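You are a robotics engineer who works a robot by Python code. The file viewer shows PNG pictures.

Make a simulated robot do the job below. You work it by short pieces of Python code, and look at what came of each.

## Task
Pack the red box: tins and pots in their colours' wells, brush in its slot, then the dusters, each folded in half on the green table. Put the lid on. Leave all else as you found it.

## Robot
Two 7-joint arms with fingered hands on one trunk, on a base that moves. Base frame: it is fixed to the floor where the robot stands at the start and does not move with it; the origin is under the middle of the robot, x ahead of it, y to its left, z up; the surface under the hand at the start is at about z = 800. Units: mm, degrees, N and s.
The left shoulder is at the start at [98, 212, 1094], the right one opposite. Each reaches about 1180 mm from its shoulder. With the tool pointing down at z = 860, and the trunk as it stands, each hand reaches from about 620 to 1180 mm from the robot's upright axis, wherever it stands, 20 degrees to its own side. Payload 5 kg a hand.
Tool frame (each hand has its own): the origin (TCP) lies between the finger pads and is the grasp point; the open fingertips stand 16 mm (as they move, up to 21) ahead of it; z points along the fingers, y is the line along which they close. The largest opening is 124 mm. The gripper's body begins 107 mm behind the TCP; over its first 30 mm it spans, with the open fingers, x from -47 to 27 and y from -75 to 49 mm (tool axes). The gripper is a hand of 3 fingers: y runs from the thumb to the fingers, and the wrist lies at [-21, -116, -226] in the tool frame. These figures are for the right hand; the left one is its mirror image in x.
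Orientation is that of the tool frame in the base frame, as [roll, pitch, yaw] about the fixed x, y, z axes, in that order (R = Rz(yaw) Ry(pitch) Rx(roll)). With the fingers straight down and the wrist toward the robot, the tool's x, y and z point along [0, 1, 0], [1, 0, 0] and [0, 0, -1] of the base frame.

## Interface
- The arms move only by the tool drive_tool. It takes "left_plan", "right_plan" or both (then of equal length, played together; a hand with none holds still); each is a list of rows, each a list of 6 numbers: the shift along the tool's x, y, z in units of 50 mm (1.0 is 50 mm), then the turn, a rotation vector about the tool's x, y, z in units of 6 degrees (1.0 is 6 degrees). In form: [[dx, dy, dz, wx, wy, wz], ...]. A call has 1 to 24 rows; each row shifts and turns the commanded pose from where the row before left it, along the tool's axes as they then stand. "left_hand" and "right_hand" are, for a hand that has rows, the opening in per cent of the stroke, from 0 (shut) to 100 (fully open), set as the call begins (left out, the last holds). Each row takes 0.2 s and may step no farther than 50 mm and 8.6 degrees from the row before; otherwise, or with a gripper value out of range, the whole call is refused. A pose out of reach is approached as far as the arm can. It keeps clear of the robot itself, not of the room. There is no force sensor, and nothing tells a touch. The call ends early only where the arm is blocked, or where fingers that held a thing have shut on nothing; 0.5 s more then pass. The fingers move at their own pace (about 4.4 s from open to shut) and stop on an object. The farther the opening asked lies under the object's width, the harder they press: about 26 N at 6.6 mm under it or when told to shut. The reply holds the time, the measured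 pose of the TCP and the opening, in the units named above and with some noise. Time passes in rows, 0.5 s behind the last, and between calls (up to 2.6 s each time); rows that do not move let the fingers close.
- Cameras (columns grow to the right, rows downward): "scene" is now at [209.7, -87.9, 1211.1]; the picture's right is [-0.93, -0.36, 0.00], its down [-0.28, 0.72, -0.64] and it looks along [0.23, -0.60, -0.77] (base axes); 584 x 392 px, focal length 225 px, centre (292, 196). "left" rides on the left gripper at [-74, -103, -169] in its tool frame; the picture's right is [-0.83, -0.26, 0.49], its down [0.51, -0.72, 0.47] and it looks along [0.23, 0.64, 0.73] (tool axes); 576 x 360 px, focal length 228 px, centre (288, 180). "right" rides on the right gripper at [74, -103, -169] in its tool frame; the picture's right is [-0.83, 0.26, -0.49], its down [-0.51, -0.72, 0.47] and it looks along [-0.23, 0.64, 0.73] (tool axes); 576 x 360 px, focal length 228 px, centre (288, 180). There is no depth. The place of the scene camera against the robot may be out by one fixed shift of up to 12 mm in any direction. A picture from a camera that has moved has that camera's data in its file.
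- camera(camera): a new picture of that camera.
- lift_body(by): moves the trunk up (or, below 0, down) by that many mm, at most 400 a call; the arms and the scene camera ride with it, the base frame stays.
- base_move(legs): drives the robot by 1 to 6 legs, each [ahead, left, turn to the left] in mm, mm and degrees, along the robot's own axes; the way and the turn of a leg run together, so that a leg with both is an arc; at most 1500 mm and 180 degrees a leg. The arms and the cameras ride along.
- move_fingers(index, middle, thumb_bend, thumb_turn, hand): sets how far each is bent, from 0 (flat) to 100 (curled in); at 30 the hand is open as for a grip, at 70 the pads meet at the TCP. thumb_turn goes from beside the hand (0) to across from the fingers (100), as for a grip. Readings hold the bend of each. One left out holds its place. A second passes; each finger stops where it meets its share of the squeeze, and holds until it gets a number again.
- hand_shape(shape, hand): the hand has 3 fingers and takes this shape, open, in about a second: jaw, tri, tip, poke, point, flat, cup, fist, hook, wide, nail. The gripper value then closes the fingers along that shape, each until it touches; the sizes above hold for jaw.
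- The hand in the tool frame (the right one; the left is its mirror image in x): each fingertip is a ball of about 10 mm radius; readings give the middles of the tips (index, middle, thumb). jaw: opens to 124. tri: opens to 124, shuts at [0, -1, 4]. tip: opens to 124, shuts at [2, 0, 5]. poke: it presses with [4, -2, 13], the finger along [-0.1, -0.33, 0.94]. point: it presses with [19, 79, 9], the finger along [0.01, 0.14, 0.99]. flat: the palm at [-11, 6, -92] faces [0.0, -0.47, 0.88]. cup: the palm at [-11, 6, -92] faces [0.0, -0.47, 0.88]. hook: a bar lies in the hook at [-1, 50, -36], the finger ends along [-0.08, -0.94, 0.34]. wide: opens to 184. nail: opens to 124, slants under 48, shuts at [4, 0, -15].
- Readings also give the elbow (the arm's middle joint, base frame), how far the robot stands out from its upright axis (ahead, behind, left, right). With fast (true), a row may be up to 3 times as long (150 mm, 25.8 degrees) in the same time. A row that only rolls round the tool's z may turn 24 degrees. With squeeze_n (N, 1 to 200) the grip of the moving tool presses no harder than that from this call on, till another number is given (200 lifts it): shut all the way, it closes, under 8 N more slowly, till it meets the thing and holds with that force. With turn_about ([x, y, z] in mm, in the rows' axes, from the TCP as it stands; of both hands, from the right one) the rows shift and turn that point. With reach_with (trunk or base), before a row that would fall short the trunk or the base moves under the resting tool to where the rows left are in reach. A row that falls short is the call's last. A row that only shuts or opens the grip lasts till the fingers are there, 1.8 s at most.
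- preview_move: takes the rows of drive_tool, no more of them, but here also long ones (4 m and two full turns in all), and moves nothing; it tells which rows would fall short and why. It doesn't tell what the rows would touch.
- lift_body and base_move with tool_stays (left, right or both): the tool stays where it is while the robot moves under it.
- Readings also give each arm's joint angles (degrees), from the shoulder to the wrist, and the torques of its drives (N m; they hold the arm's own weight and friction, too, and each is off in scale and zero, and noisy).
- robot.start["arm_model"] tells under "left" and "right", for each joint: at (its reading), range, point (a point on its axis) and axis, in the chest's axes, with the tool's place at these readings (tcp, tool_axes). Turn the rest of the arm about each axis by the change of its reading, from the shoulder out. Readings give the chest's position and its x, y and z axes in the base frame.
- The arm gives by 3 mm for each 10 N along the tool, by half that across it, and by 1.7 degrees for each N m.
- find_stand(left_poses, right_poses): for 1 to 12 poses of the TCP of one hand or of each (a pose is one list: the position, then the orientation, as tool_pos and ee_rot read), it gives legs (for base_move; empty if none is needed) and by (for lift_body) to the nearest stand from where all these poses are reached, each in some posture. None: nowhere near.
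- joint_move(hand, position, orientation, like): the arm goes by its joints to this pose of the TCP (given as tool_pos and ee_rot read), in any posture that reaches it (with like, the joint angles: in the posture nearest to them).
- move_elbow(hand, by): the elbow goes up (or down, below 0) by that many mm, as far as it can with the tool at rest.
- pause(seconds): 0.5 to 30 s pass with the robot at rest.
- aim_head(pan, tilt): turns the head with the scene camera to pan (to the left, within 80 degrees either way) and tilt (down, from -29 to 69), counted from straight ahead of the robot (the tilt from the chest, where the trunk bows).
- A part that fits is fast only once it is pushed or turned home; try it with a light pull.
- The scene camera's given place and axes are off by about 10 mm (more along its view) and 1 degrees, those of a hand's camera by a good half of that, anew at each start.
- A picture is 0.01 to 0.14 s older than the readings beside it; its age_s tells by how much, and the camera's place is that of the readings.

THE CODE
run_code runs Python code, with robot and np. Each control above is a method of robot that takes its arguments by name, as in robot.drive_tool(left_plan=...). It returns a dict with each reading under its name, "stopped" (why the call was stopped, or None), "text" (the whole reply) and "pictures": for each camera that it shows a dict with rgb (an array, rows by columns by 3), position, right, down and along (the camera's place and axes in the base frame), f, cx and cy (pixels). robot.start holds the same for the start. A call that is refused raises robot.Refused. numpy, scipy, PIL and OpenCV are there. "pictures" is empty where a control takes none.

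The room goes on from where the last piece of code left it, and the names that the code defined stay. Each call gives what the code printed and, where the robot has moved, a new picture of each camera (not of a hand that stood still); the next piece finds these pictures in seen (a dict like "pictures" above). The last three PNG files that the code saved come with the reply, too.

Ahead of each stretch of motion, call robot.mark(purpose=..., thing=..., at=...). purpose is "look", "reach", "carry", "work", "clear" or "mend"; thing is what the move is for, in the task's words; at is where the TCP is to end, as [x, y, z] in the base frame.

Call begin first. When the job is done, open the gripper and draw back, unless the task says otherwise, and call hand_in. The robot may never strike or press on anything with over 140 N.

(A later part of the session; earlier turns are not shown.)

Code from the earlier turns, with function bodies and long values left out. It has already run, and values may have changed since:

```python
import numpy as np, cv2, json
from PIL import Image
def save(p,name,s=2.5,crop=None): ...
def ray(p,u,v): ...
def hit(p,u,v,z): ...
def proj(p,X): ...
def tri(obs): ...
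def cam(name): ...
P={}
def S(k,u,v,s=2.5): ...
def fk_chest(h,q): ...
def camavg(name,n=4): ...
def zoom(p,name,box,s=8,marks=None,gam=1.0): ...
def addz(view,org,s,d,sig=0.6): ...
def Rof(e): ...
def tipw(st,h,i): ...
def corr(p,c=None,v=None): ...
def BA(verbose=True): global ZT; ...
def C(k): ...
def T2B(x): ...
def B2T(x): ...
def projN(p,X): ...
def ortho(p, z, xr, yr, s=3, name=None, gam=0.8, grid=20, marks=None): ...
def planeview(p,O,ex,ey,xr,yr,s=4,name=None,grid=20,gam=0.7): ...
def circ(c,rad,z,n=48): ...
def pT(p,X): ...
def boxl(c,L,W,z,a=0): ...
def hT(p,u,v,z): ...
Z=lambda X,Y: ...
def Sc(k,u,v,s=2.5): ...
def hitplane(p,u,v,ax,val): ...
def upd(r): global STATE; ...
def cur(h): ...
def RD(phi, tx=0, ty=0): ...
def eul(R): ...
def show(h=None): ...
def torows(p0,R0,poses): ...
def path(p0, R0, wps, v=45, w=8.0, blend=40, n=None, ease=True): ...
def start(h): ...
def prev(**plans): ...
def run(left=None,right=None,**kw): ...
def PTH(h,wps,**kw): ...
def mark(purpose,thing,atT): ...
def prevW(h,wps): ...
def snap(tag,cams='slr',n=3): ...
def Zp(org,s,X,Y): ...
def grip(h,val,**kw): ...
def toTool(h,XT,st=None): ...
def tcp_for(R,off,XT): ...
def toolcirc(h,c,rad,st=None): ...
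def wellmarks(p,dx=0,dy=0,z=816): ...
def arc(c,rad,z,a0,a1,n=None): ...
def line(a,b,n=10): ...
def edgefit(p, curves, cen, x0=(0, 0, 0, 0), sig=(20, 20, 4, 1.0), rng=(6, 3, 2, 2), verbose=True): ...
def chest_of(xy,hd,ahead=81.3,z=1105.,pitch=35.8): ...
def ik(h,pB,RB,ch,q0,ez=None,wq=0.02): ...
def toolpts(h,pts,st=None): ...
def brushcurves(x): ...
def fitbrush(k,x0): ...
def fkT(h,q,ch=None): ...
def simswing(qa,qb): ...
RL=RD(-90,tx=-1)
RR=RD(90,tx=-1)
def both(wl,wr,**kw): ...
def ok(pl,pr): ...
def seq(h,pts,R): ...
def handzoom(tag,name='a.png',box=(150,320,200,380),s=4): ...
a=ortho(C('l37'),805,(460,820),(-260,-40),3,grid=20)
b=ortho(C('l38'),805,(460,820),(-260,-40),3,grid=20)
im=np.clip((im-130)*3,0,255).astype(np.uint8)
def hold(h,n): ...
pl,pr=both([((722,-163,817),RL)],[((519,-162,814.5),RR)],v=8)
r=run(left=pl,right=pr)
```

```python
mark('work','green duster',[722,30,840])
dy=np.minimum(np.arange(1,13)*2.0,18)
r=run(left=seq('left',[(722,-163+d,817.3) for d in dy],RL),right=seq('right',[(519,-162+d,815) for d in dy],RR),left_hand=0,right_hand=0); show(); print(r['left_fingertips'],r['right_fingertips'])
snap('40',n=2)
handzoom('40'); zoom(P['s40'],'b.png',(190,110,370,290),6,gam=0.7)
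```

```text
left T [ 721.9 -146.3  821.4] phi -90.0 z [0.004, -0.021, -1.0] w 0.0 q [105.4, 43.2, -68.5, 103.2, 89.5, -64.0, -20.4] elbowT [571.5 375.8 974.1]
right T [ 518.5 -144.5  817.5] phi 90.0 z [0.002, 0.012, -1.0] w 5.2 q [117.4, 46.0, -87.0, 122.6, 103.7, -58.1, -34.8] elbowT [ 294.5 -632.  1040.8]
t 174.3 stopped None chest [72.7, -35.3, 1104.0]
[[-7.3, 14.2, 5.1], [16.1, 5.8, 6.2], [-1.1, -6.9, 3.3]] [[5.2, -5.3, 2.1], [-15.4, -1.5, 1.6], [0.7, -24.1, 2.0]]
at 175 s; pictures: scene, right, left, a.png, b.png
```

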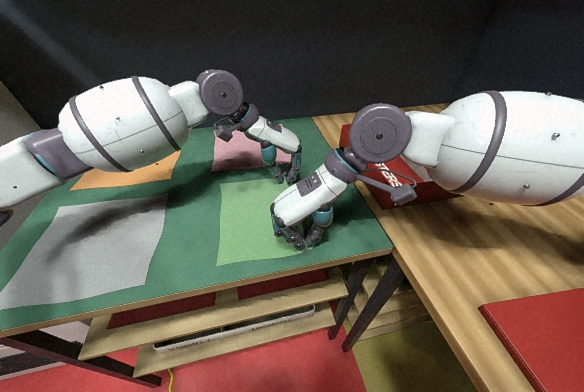

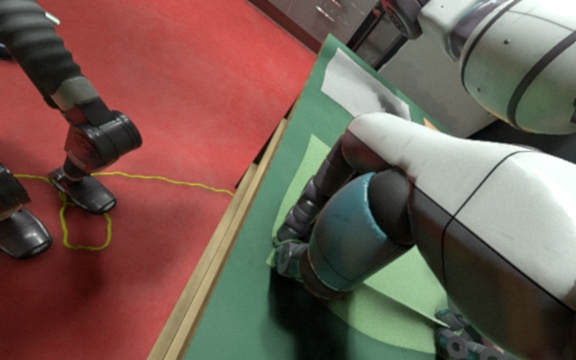

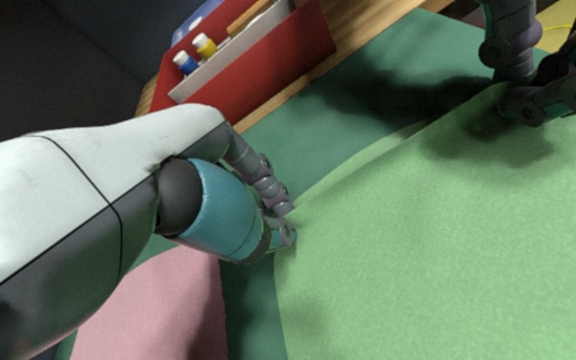

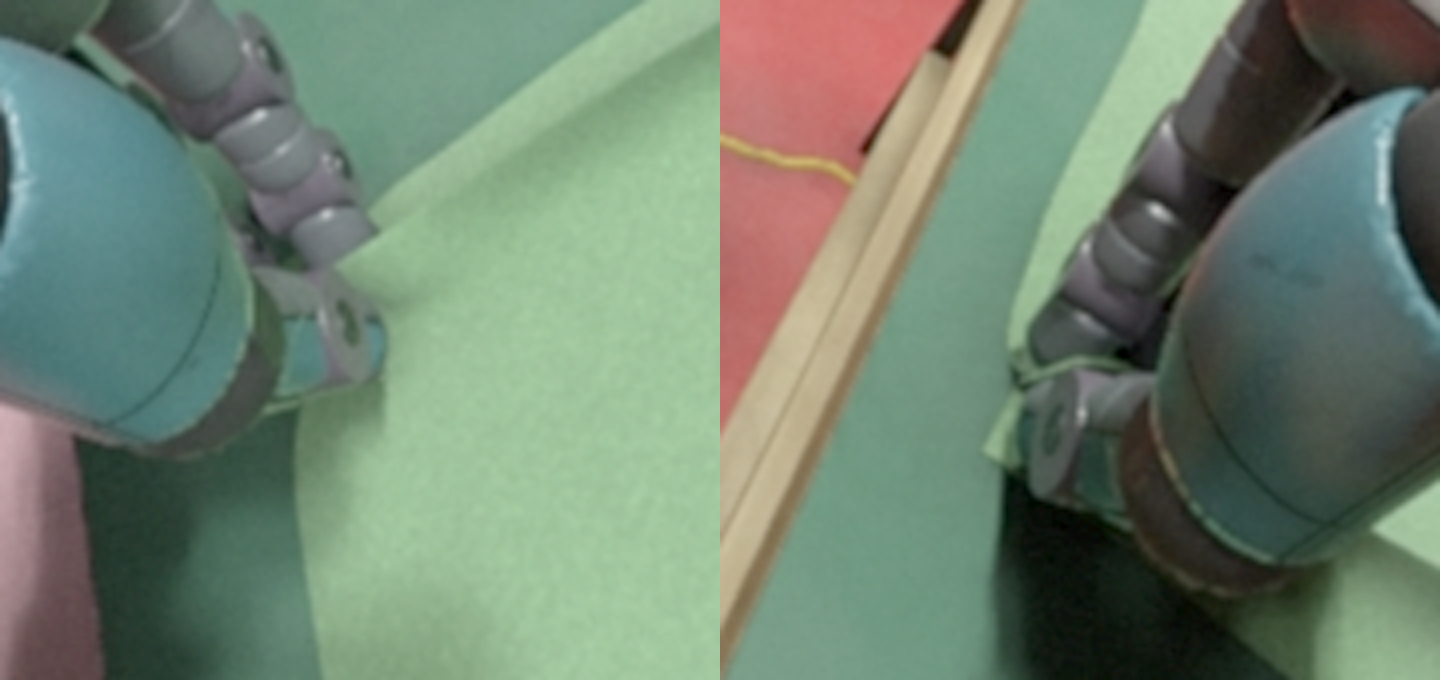

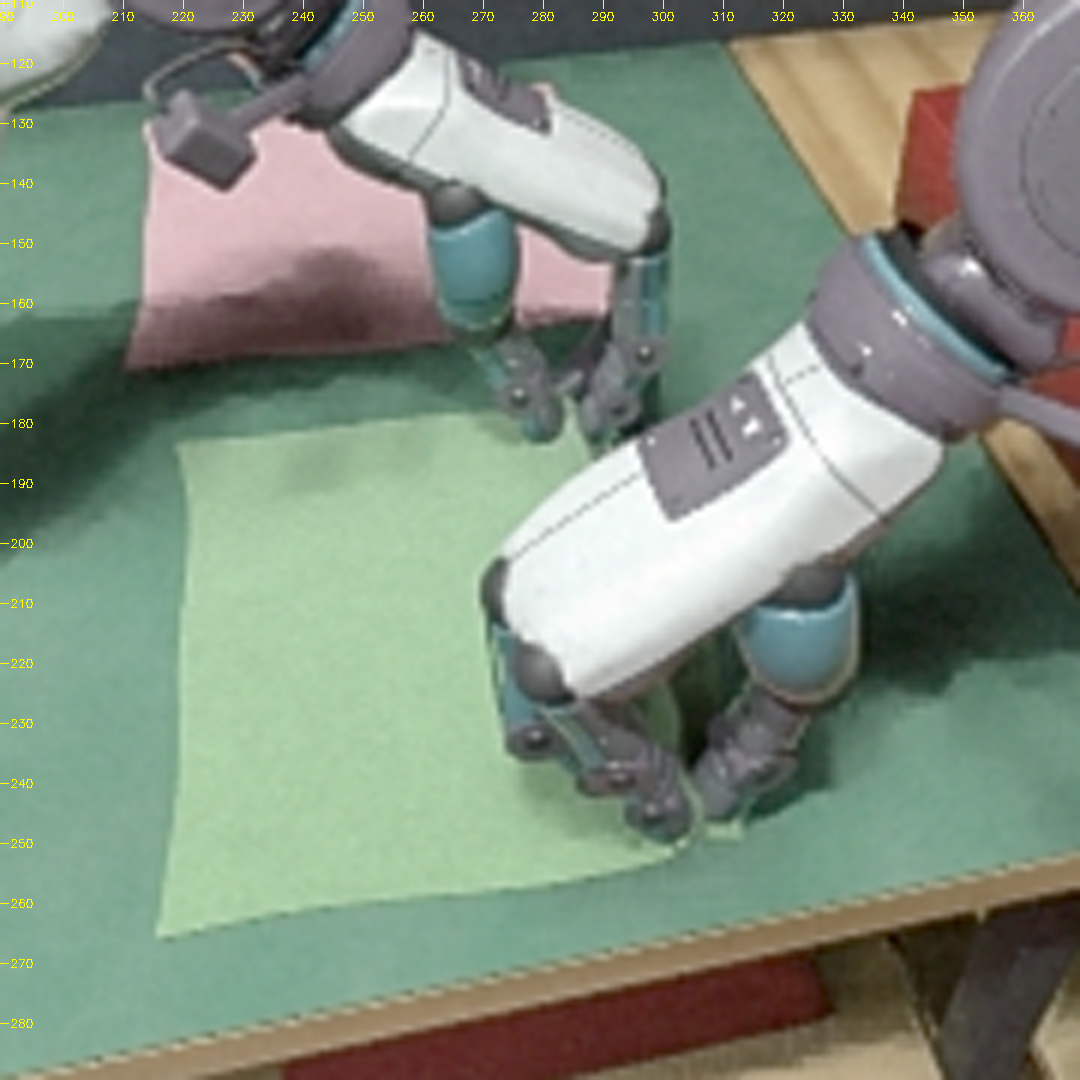

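```python
pl,pr=both([((721,-132,875),RL)],[((520,-128,872),RR)],v=10)
r=run(left=pl,right=pr); show(); print(r['left_fingertips'],r['right_fingertips'])
snap('41',n=2)
handzoom('41'); zoom(P['s41'],'b.png',(190,100,370,280),6,gam=0.7)
```

```text
left T [ 721.1 -132.6  874.6] phi -90.0 z [0.0, -0.016, -1.0] w 0.0 q [109.2, 44.6, -66.9, 104.4, 93.0, -67.5, -19.1] elbowT [ 573.6  385.4 1000. ]
right T [ 519.8 -127.8  873.2] phi 89.9 z [0.0, 0.017, -1.0] w 0.6 q [121.6, 44.2, -84.3, 123.0, 107.4, -60.3, -31.2] elbowT [ 309.5 -625.3 1067.1]
t 176.7 stopped None chest [73.8, -35.8, 1103.0]
[[-8.5, 11.7, 4.0], [17.4, 3.6, 4.9], [-2.3, -6.5, 2.4]] [[5.0, -4.7, 2.1], [-15.2, -3.5, 1.1], [0.4, -21.3, 2.4]]
at 177 s; pictures: scene, right, left, a.png, b.png
```

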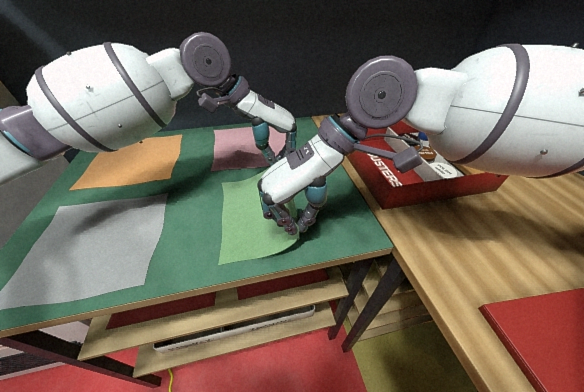

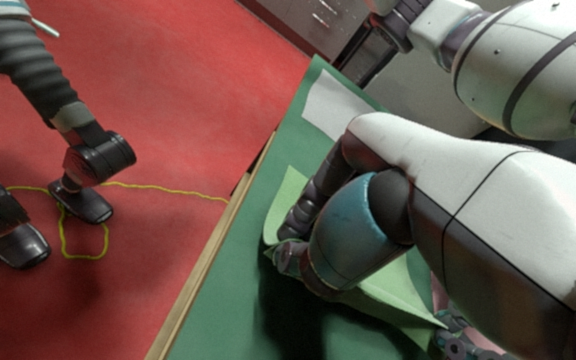

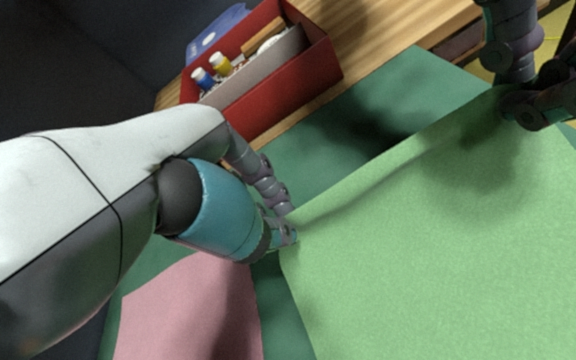

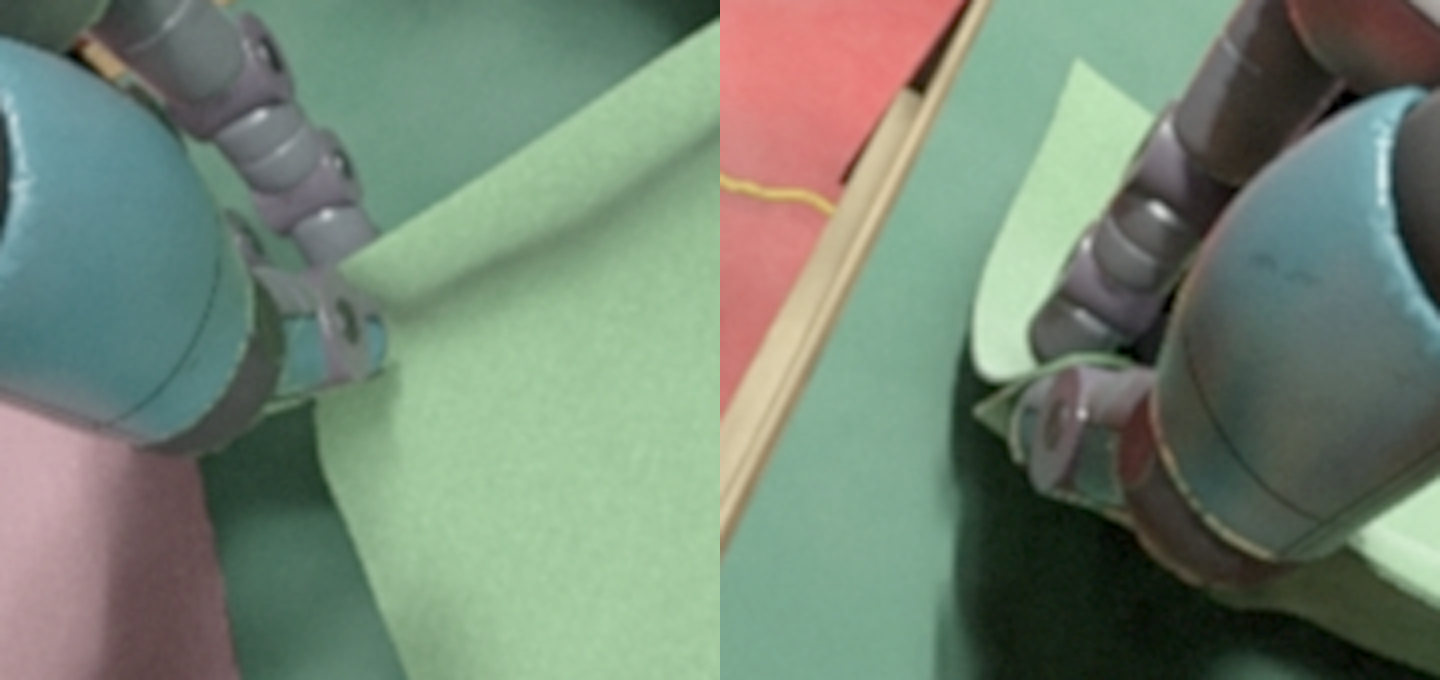

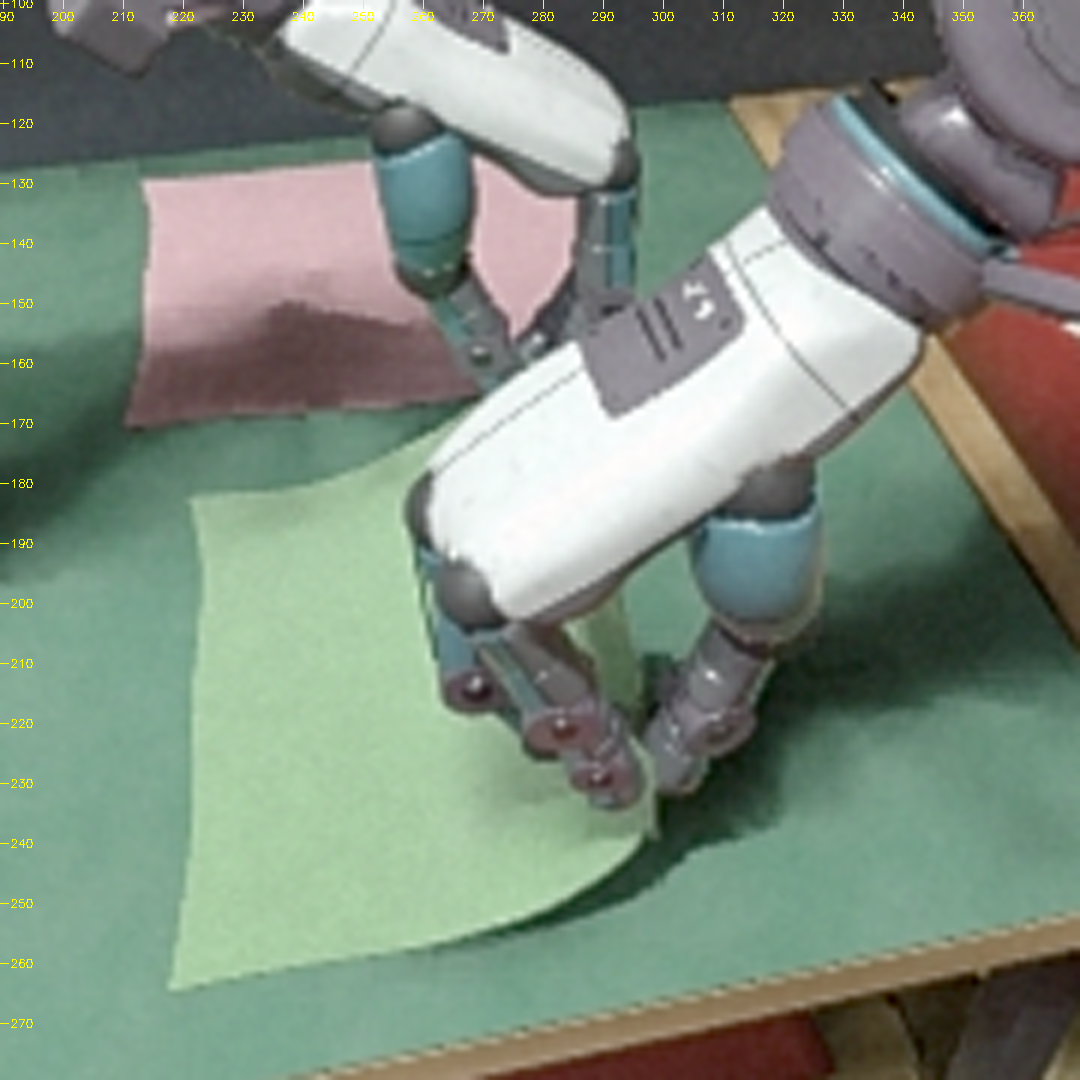

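```python
p=C('s41'); e1=hT(p,*Zp((190,100),6,168,992),802); e2=hT(p,*Zp((190,100),6,190,497),802); print(e1,e2)
ye=(e1[1]+e2[1])/2-5   # mean of the wavy edge
yc=ye-125-3            # crease in told frame
arcp=[(yc+8,888),(yc+45,872),(yc+70,845),(yc+78,830)]
pl,pr=both([((723,y+2,z),RL) for y,z in arcp],[((521,y+13,z-2),RR) for y,z in arcp],v=14,blend=15)
if ok(pl,pr):
    r=run(left=pl,right=pr); show(); print(r['left_fingertips'],r['right_fingertips'])
    snap('42',n=2)
    handzoom('42'); zoom(P['s42'],'b.png',(170,110,350,290),6,gam=0.7)
```

```text
[509.5  23.  802. ] [759.   16.9 802. ]
left T [723.  -33.5 830.4] phi -90.0 z [0.0, -0.016, -1.0] w 0.0 q [103.4, 55.3, -65.4, 107.8, 96.6, -65.1, -28.1] elbowT [522.4 464.6 990. ]
right T [520.9 -22.5 828.5] phi 89.9 z [0.002, 0.016, -1.0] w 0.6 q [120.6, 31.9, -89.4, 121.6, 96.6, -54.2, -19.4] elbowT [ 387.5 -556.8 1050.9]
t 179.7 stopped None chest [73.8, -35.9, 1102.6]
[[-8.5, 11.7, 4.0], [17.4, 3.6, 4.9], [-2.3, -6.5, 2.4]] [[5.0, -4.7, 2.1], [-14.8, -4.1, 2.1], [0.4, -21.3, 2.4]]
at 180 s; pictures: scene, right, left, a.png, b.png
```

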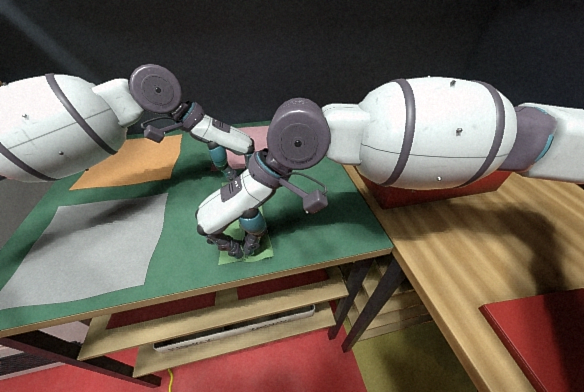

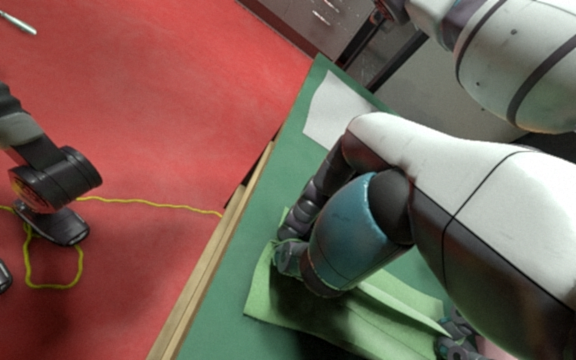

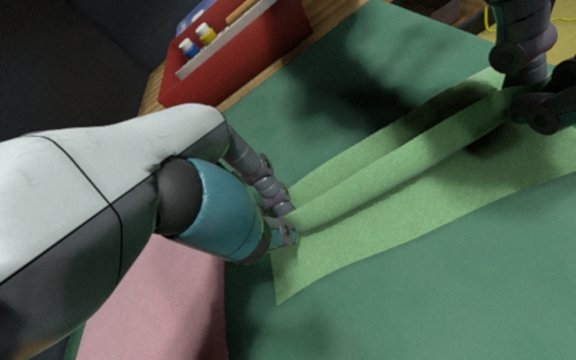

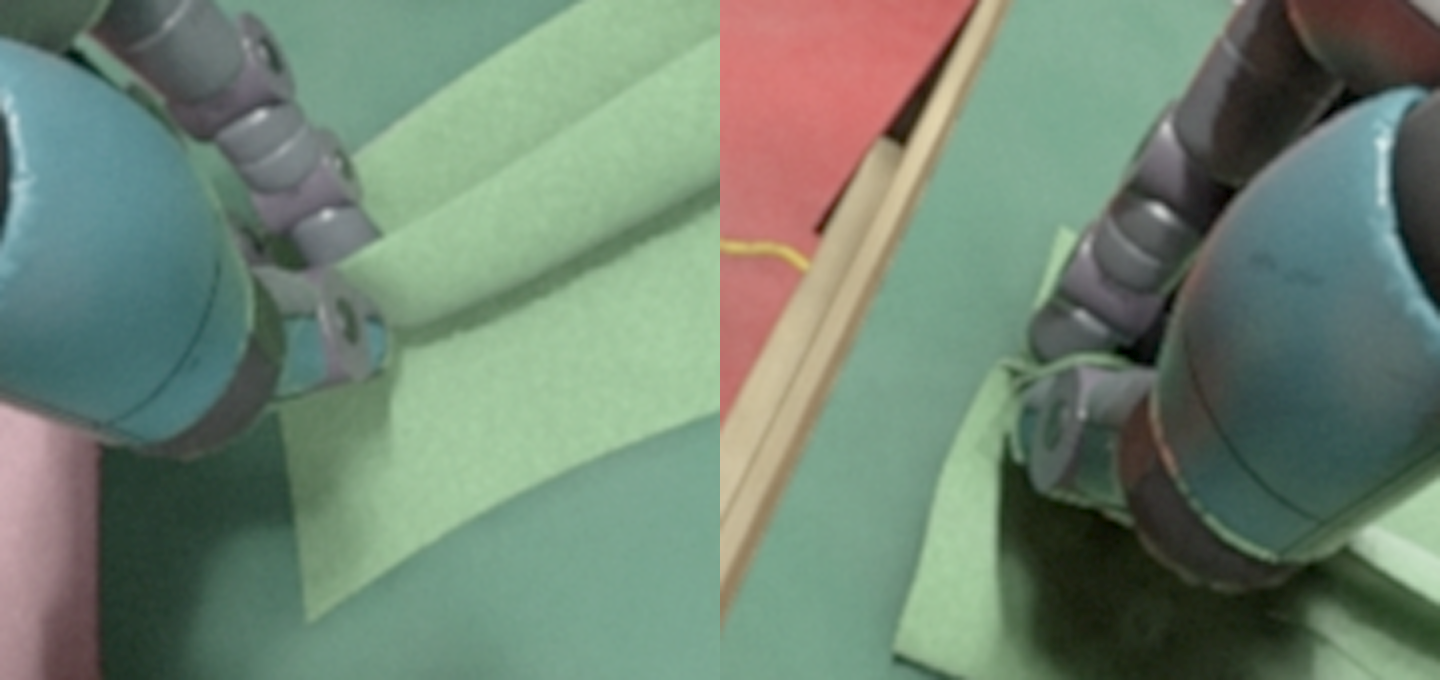

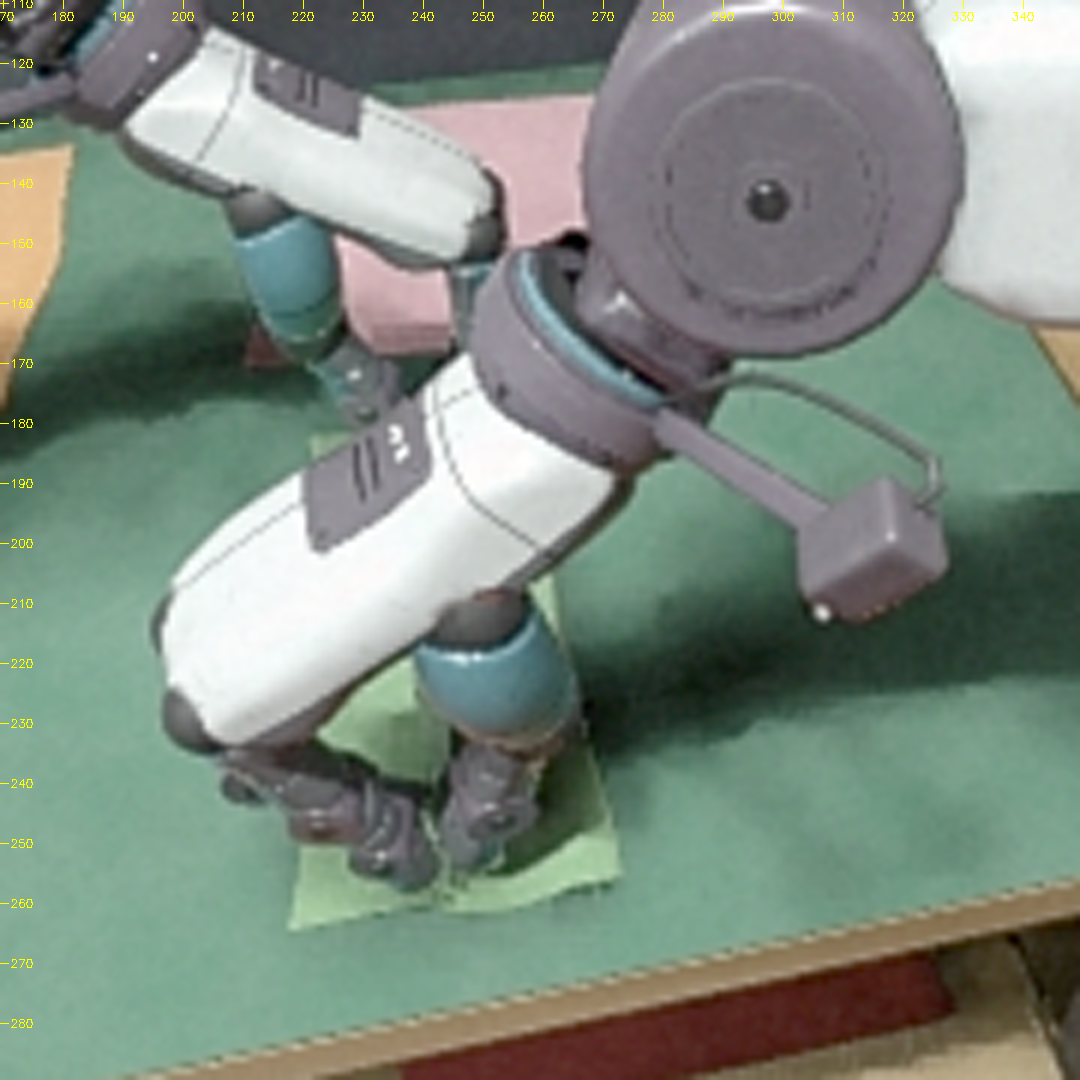

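```python
a=ortho(C('l42'),805,(460,820),(-160,60),3,grid=20);b=ortho(C('r42'),804,(460,820),(-160,60),3,grid=20)
Image.fromarray(np.vstack([a,b])).save('a.png')
p=C('s42');print(hT(p,*Zp((170,110),6,290,930),802),hT(p,*Zp((170,110),6,621,880),804))
```

```text
[510.   22.2 802. ] [503.8 -85.9 804. ]
at 180 s; pictures: a.png
```

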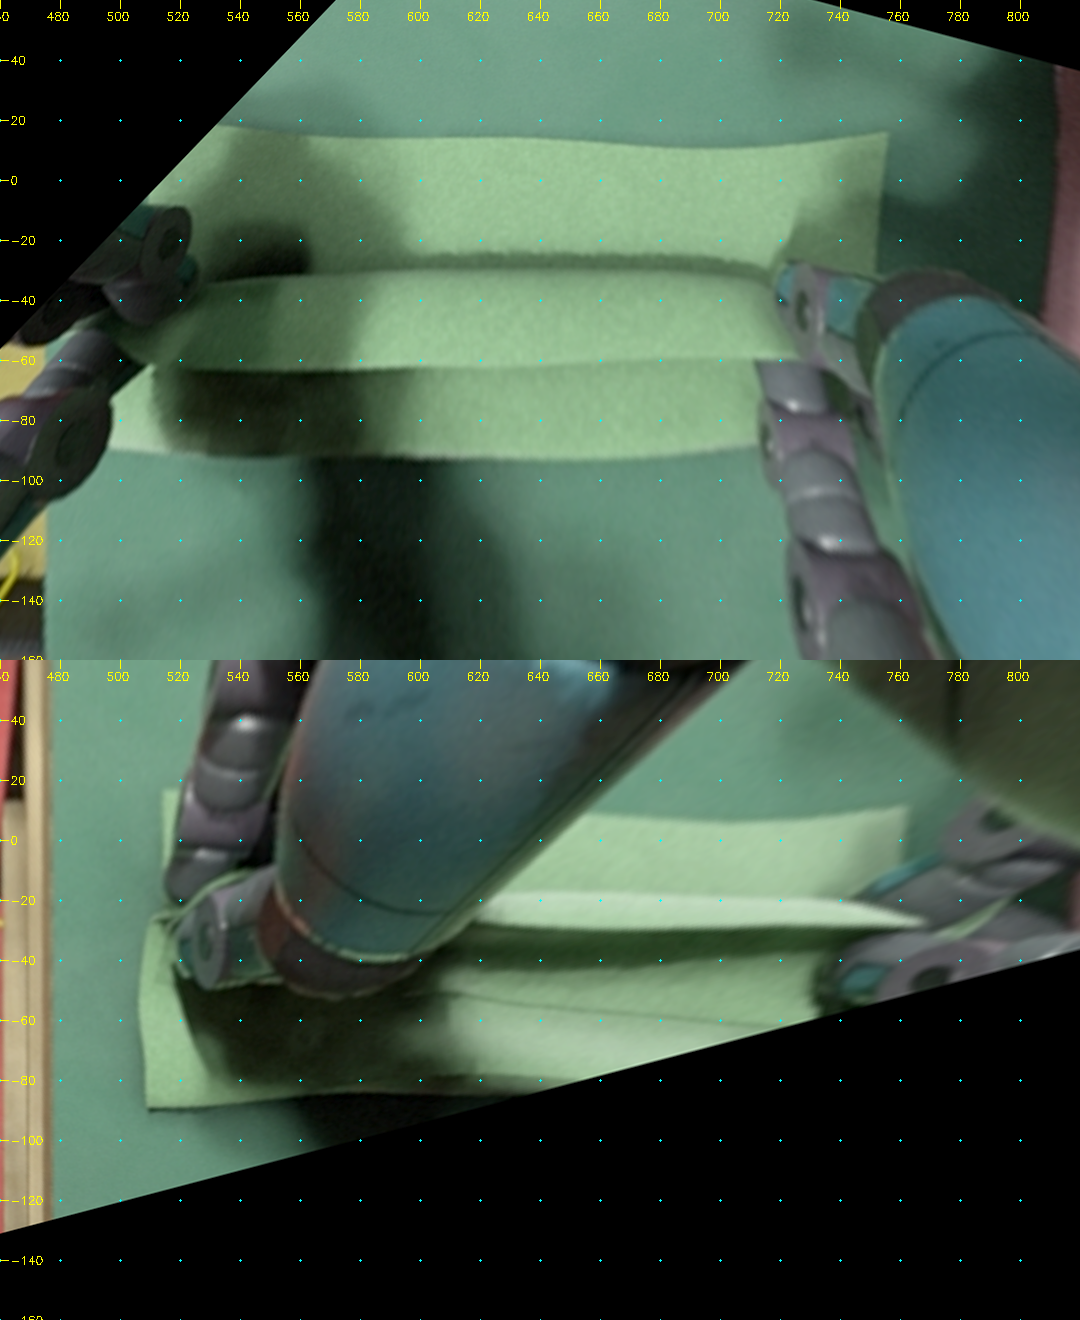

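```python
pl,pr=both([((724,-14,834),RL)],[((522,-3,832),RR)],v=8)
r=run(left=pl,right=pr)
mark('clear','green duster',[724,-60,890])
r=run(left=hold('left',5),right=hold('right',5),left_hand=30,right_hand=30)
pl,pr=both([((724,-14,865),RL),((724,-60,890),RL)],[((522,-3,863),RR),((522,-60,890),RR)],v=25,blend=15)
r=run(left=pl,right=pr); show()
snap('43',n=3)
a=ortho(C('l43'),805,(460,820),(-160,80),3,grid=20);b=ortho(C('r43'),804,(460,820),(-160,80),3,grid=20)
Image.fromarray(np.vstack([a,b])).save('a.png'); zoom(P['s43'],'b.png',(170,110,350,290),6,gam=0.7)
```

```text
left T [723.5 -60.2 889.7] phi -90.0 z [0.002, -0.014, -1.0] w 37.7 q [108.1, 52.0, -64.0, 107.0, 97.6, -69.3, -23.8] elbowT [ 544.5  440.3 1009.1]
right T [522.  -59.8 891. ] phi 89.9 z [0.004, 0.019, -1.0] w 37.7 q [123.8, 36.3, -84.6, 122.4, 104.4, -58.5, -22.7] elbowT [ 363.  -583.7 1079.8]
t 184.5 stopped None chest [73.8, -35.7, 1103.3]
at 184 s; pictures: scene, right, left, a.png, b.png
```

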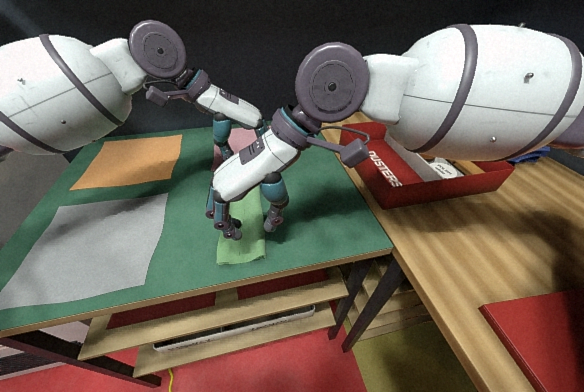

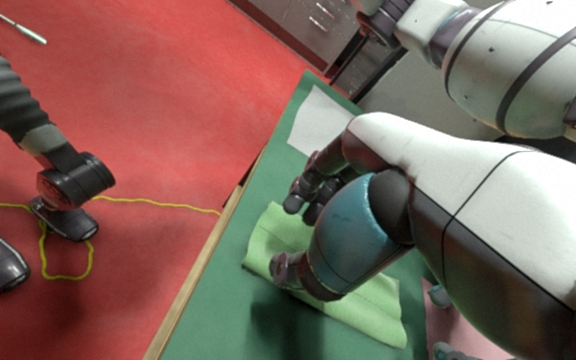

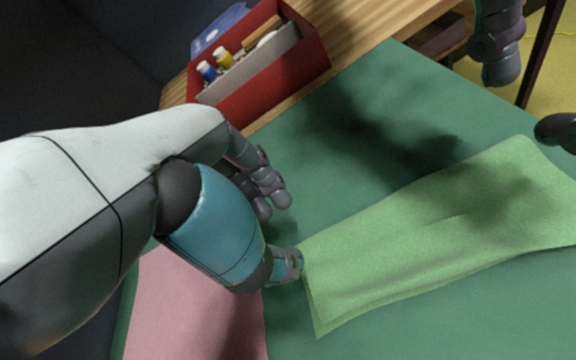

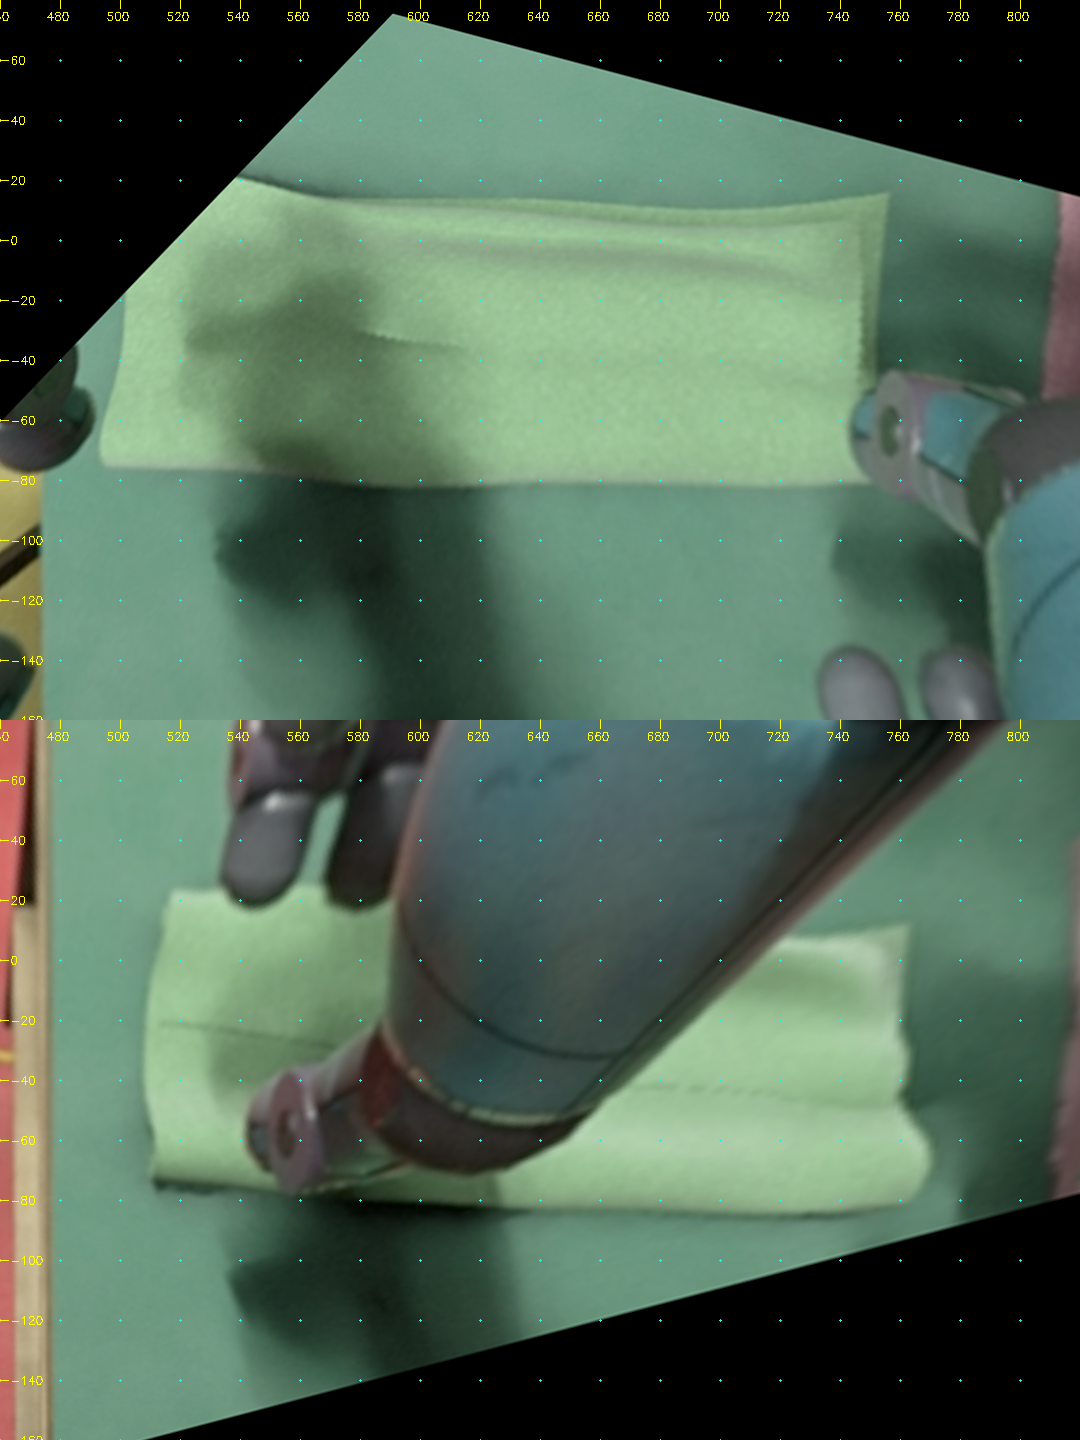

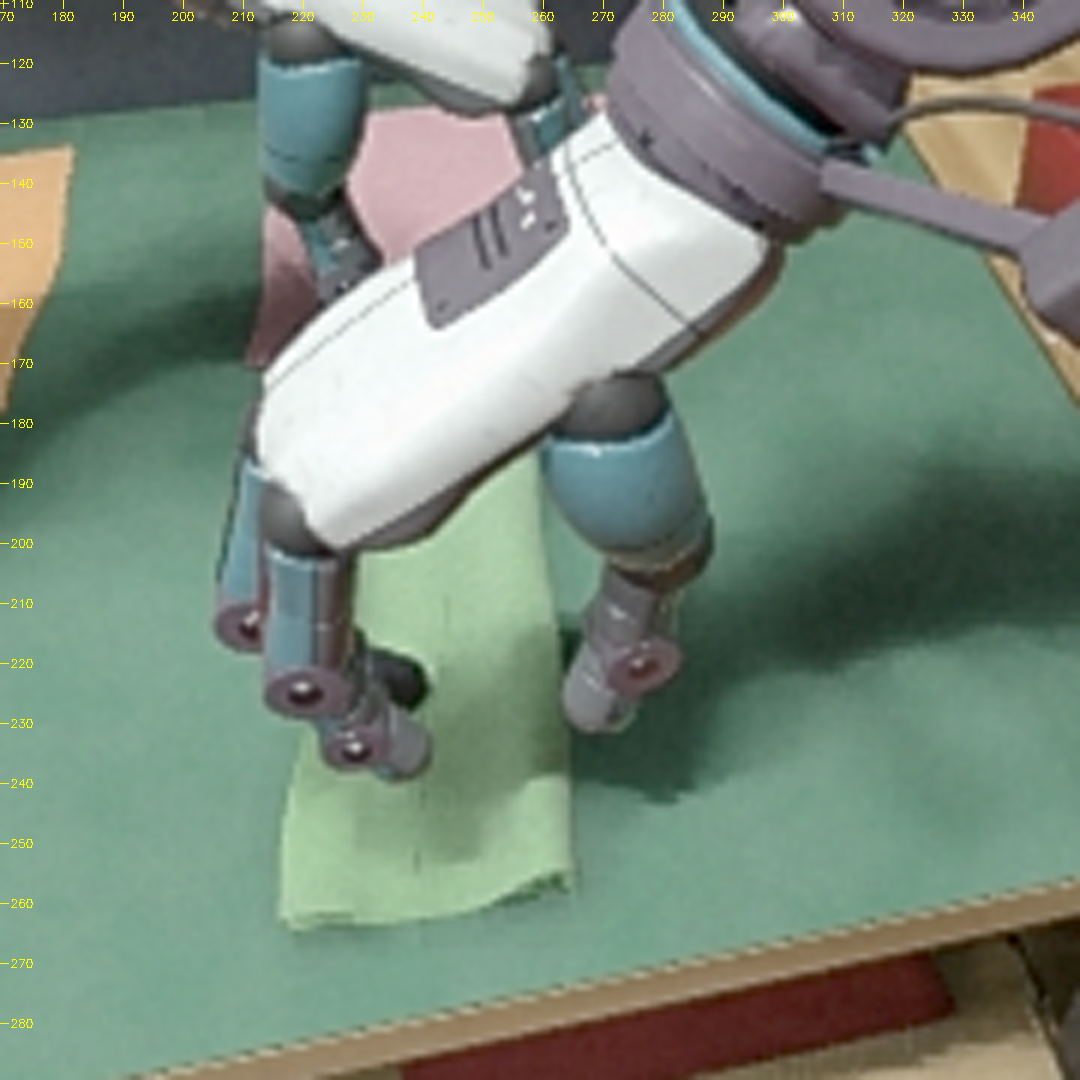

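```python
mark('mend','green duster',[724,-61,817])
RL2=RD(-90,tx=0); RR2=RD(90,tx=-2)
pl,pr=both([((724,-60,840),RL2),((724,-60,817.5),RL2)],[((523,-54,838),RR2),((523,-54,815),RR2)],v=16,blend=5)
r=run(left=pl,right=pr); show(); print(r['left_fingertips'],r['right_fingertips'])
r=run(left=hold('left',9),right=hold('right',9),left_hand=0,right_hand=0); show(); print(r['left_fingertips'],r['right_fingertips'])
snap('44',n=2)
handzoom('44'); zoom(P['s44'],'b.png',(170,110,350,290),6,gam=0.7)
```

```text
left T [723.7 -60.5 821.1] phi -89.8 z [0.007, 0.007, -1.0] w 38.0 q [104.5, 52.1, -67.5, 106.6, 93.8, -65.0, -25.6] elbowT [537.8 440.8 987.1]
right T [522.9 -53.5 818.7] phi 89.9 z [0.004, 0.031, -1.0] w 37.7 q [118.6, 35.9, -88.7, 121.8, 98.1, -54.3, -24.3] elbowT [ 362.2 -580.  1040. ]
t 186.3 stopped None chest [72.4, -35.6, 1103.0]
[[-8.8, 28.3, 5.1], [15.8, 28.4, 4.9], [0.4, -28.9, 3.4]] [[7.9, 27.8, 5.4], [-16.7, 28.4, 4.9], [-0.7, -29.6, 2.8]]
left T [723.5 -60.  820.5] phi -89.9 z [0.005, 0.005, -1.0] w 0.0 q [104.4, 52.2, -67.5, 106.6, 93.9, -64.9, -25.7] elbowT [537.9 441.9 987.2]
right T [522.5 -54.1 819.4] phi 89.9 z [0.004, 0.026, -1.0] w 0.0 q [118.8, 35.9, -88.8, 121.8, 98.1, -54.5, -24.1] elbowT [ 362.2 -579.8 1041.2]
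t 190.5 stopped None chest [72.4, -35.7, 1102.9]
[[-8.4, -4.6, 3.1], [16.1, 0.4, 4.3], [0.6, -17.2, 2.0]] [[5.1, 1.0, 3.8], [-14.6, -1.0, 2.8], [-1.0, -16.9, 5.5]]
at 191 s; pictures: scene, right, left, a.png, b.png
```

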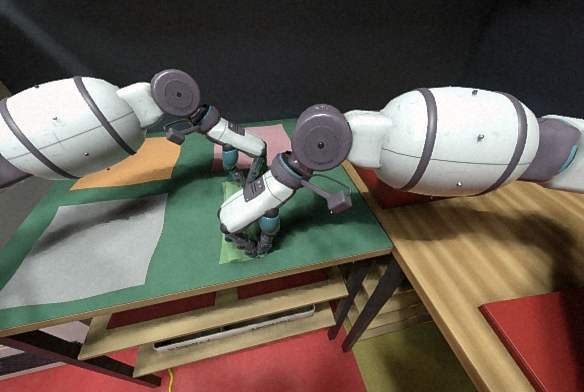

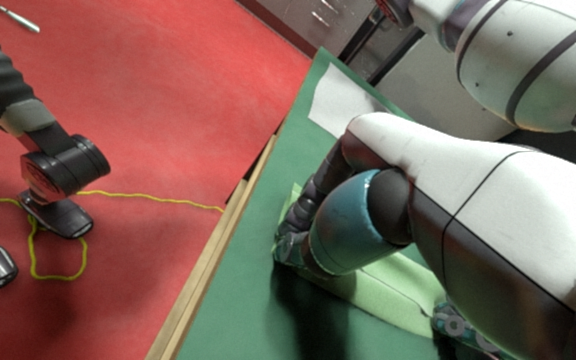

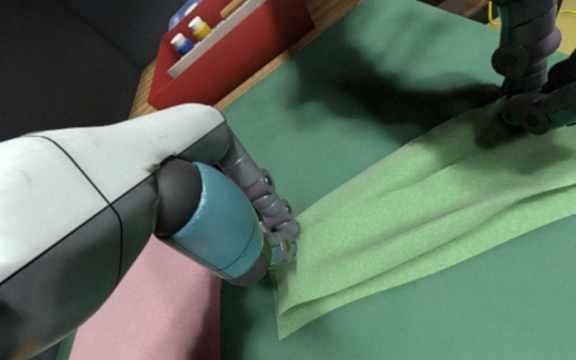

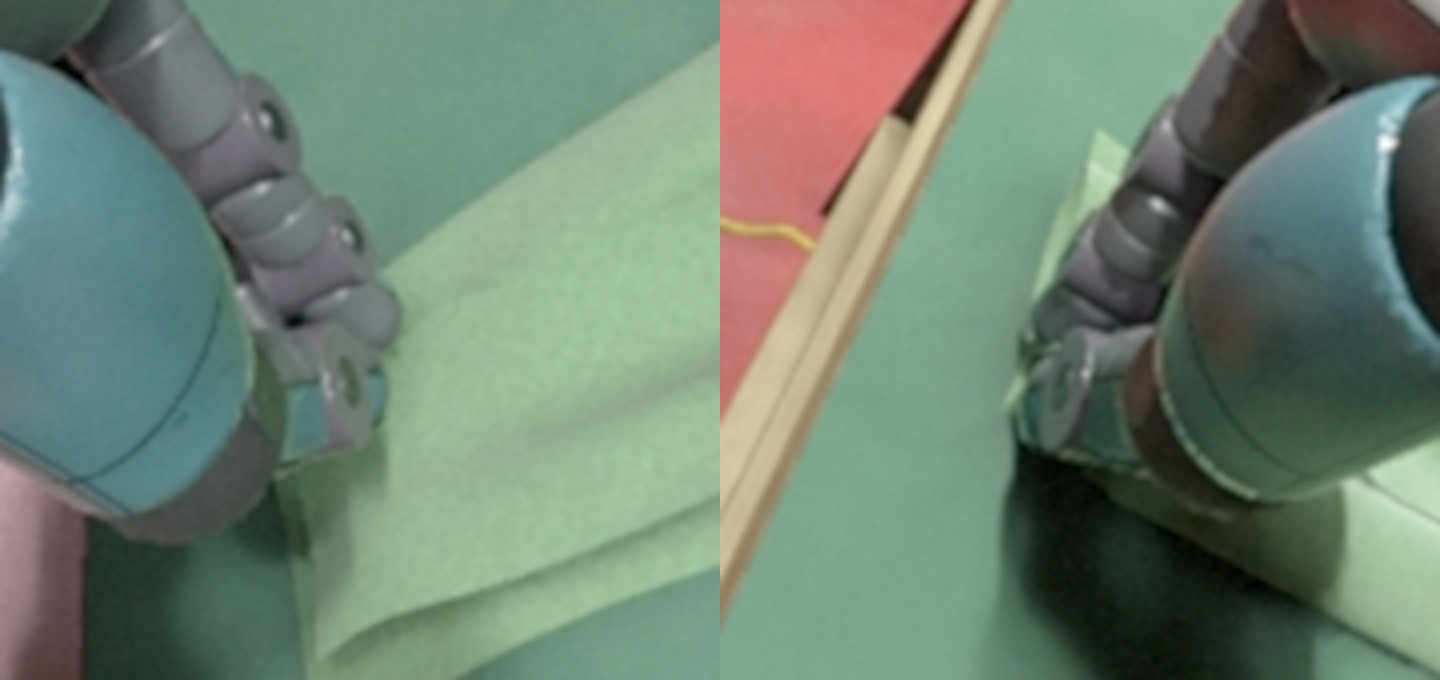

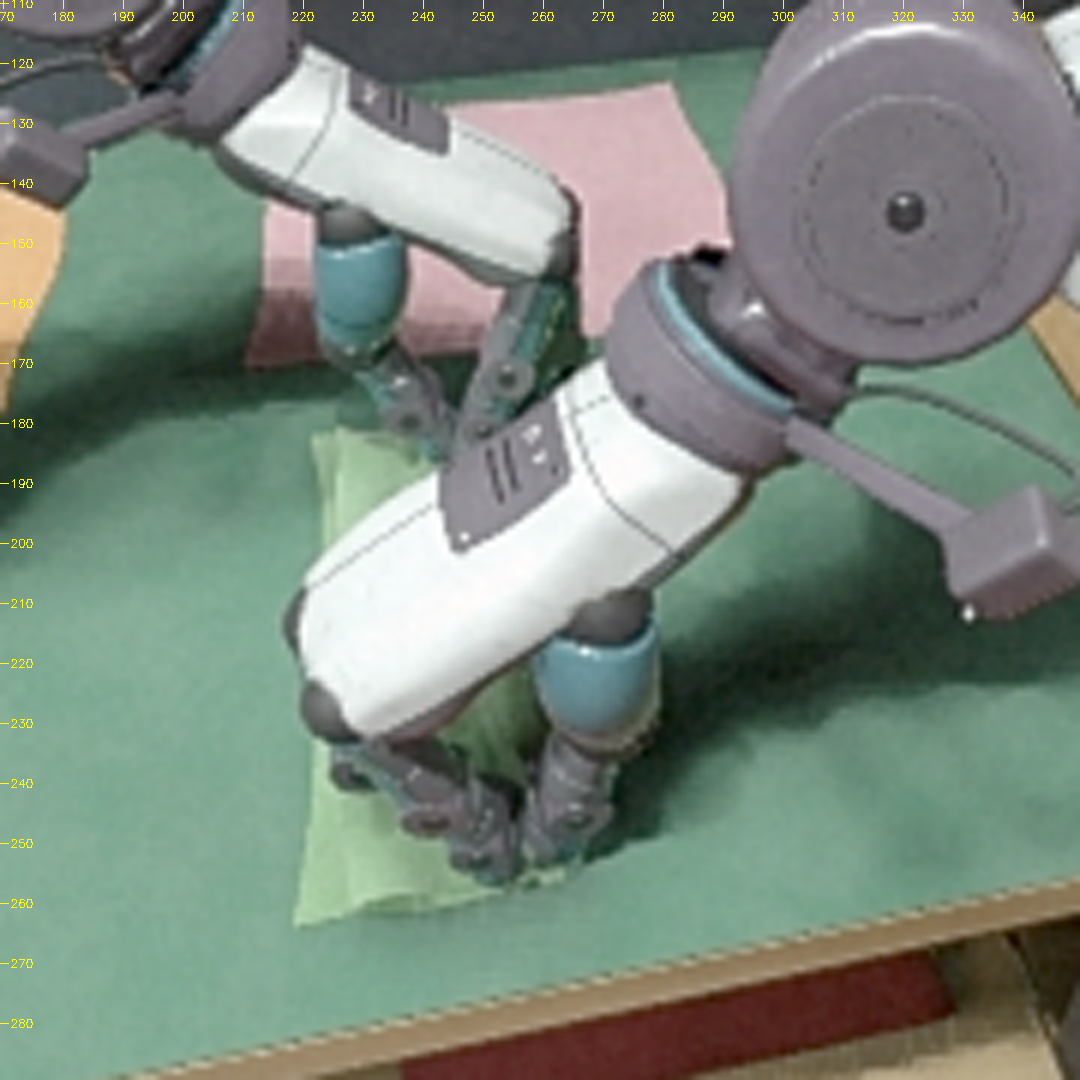

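```python
snap('44',n=6)
handzoom('44','a.png',(205,275,250,320),10)
zoom(P['l44'],'b.png',(430,50,576,180),7,gam=0.5)
zoom(P['r44'],'c.png',(380,250,520,360),7,gam=0.5)
```

```text
at 191 s; pictures: a.png, b.png, c.png
```

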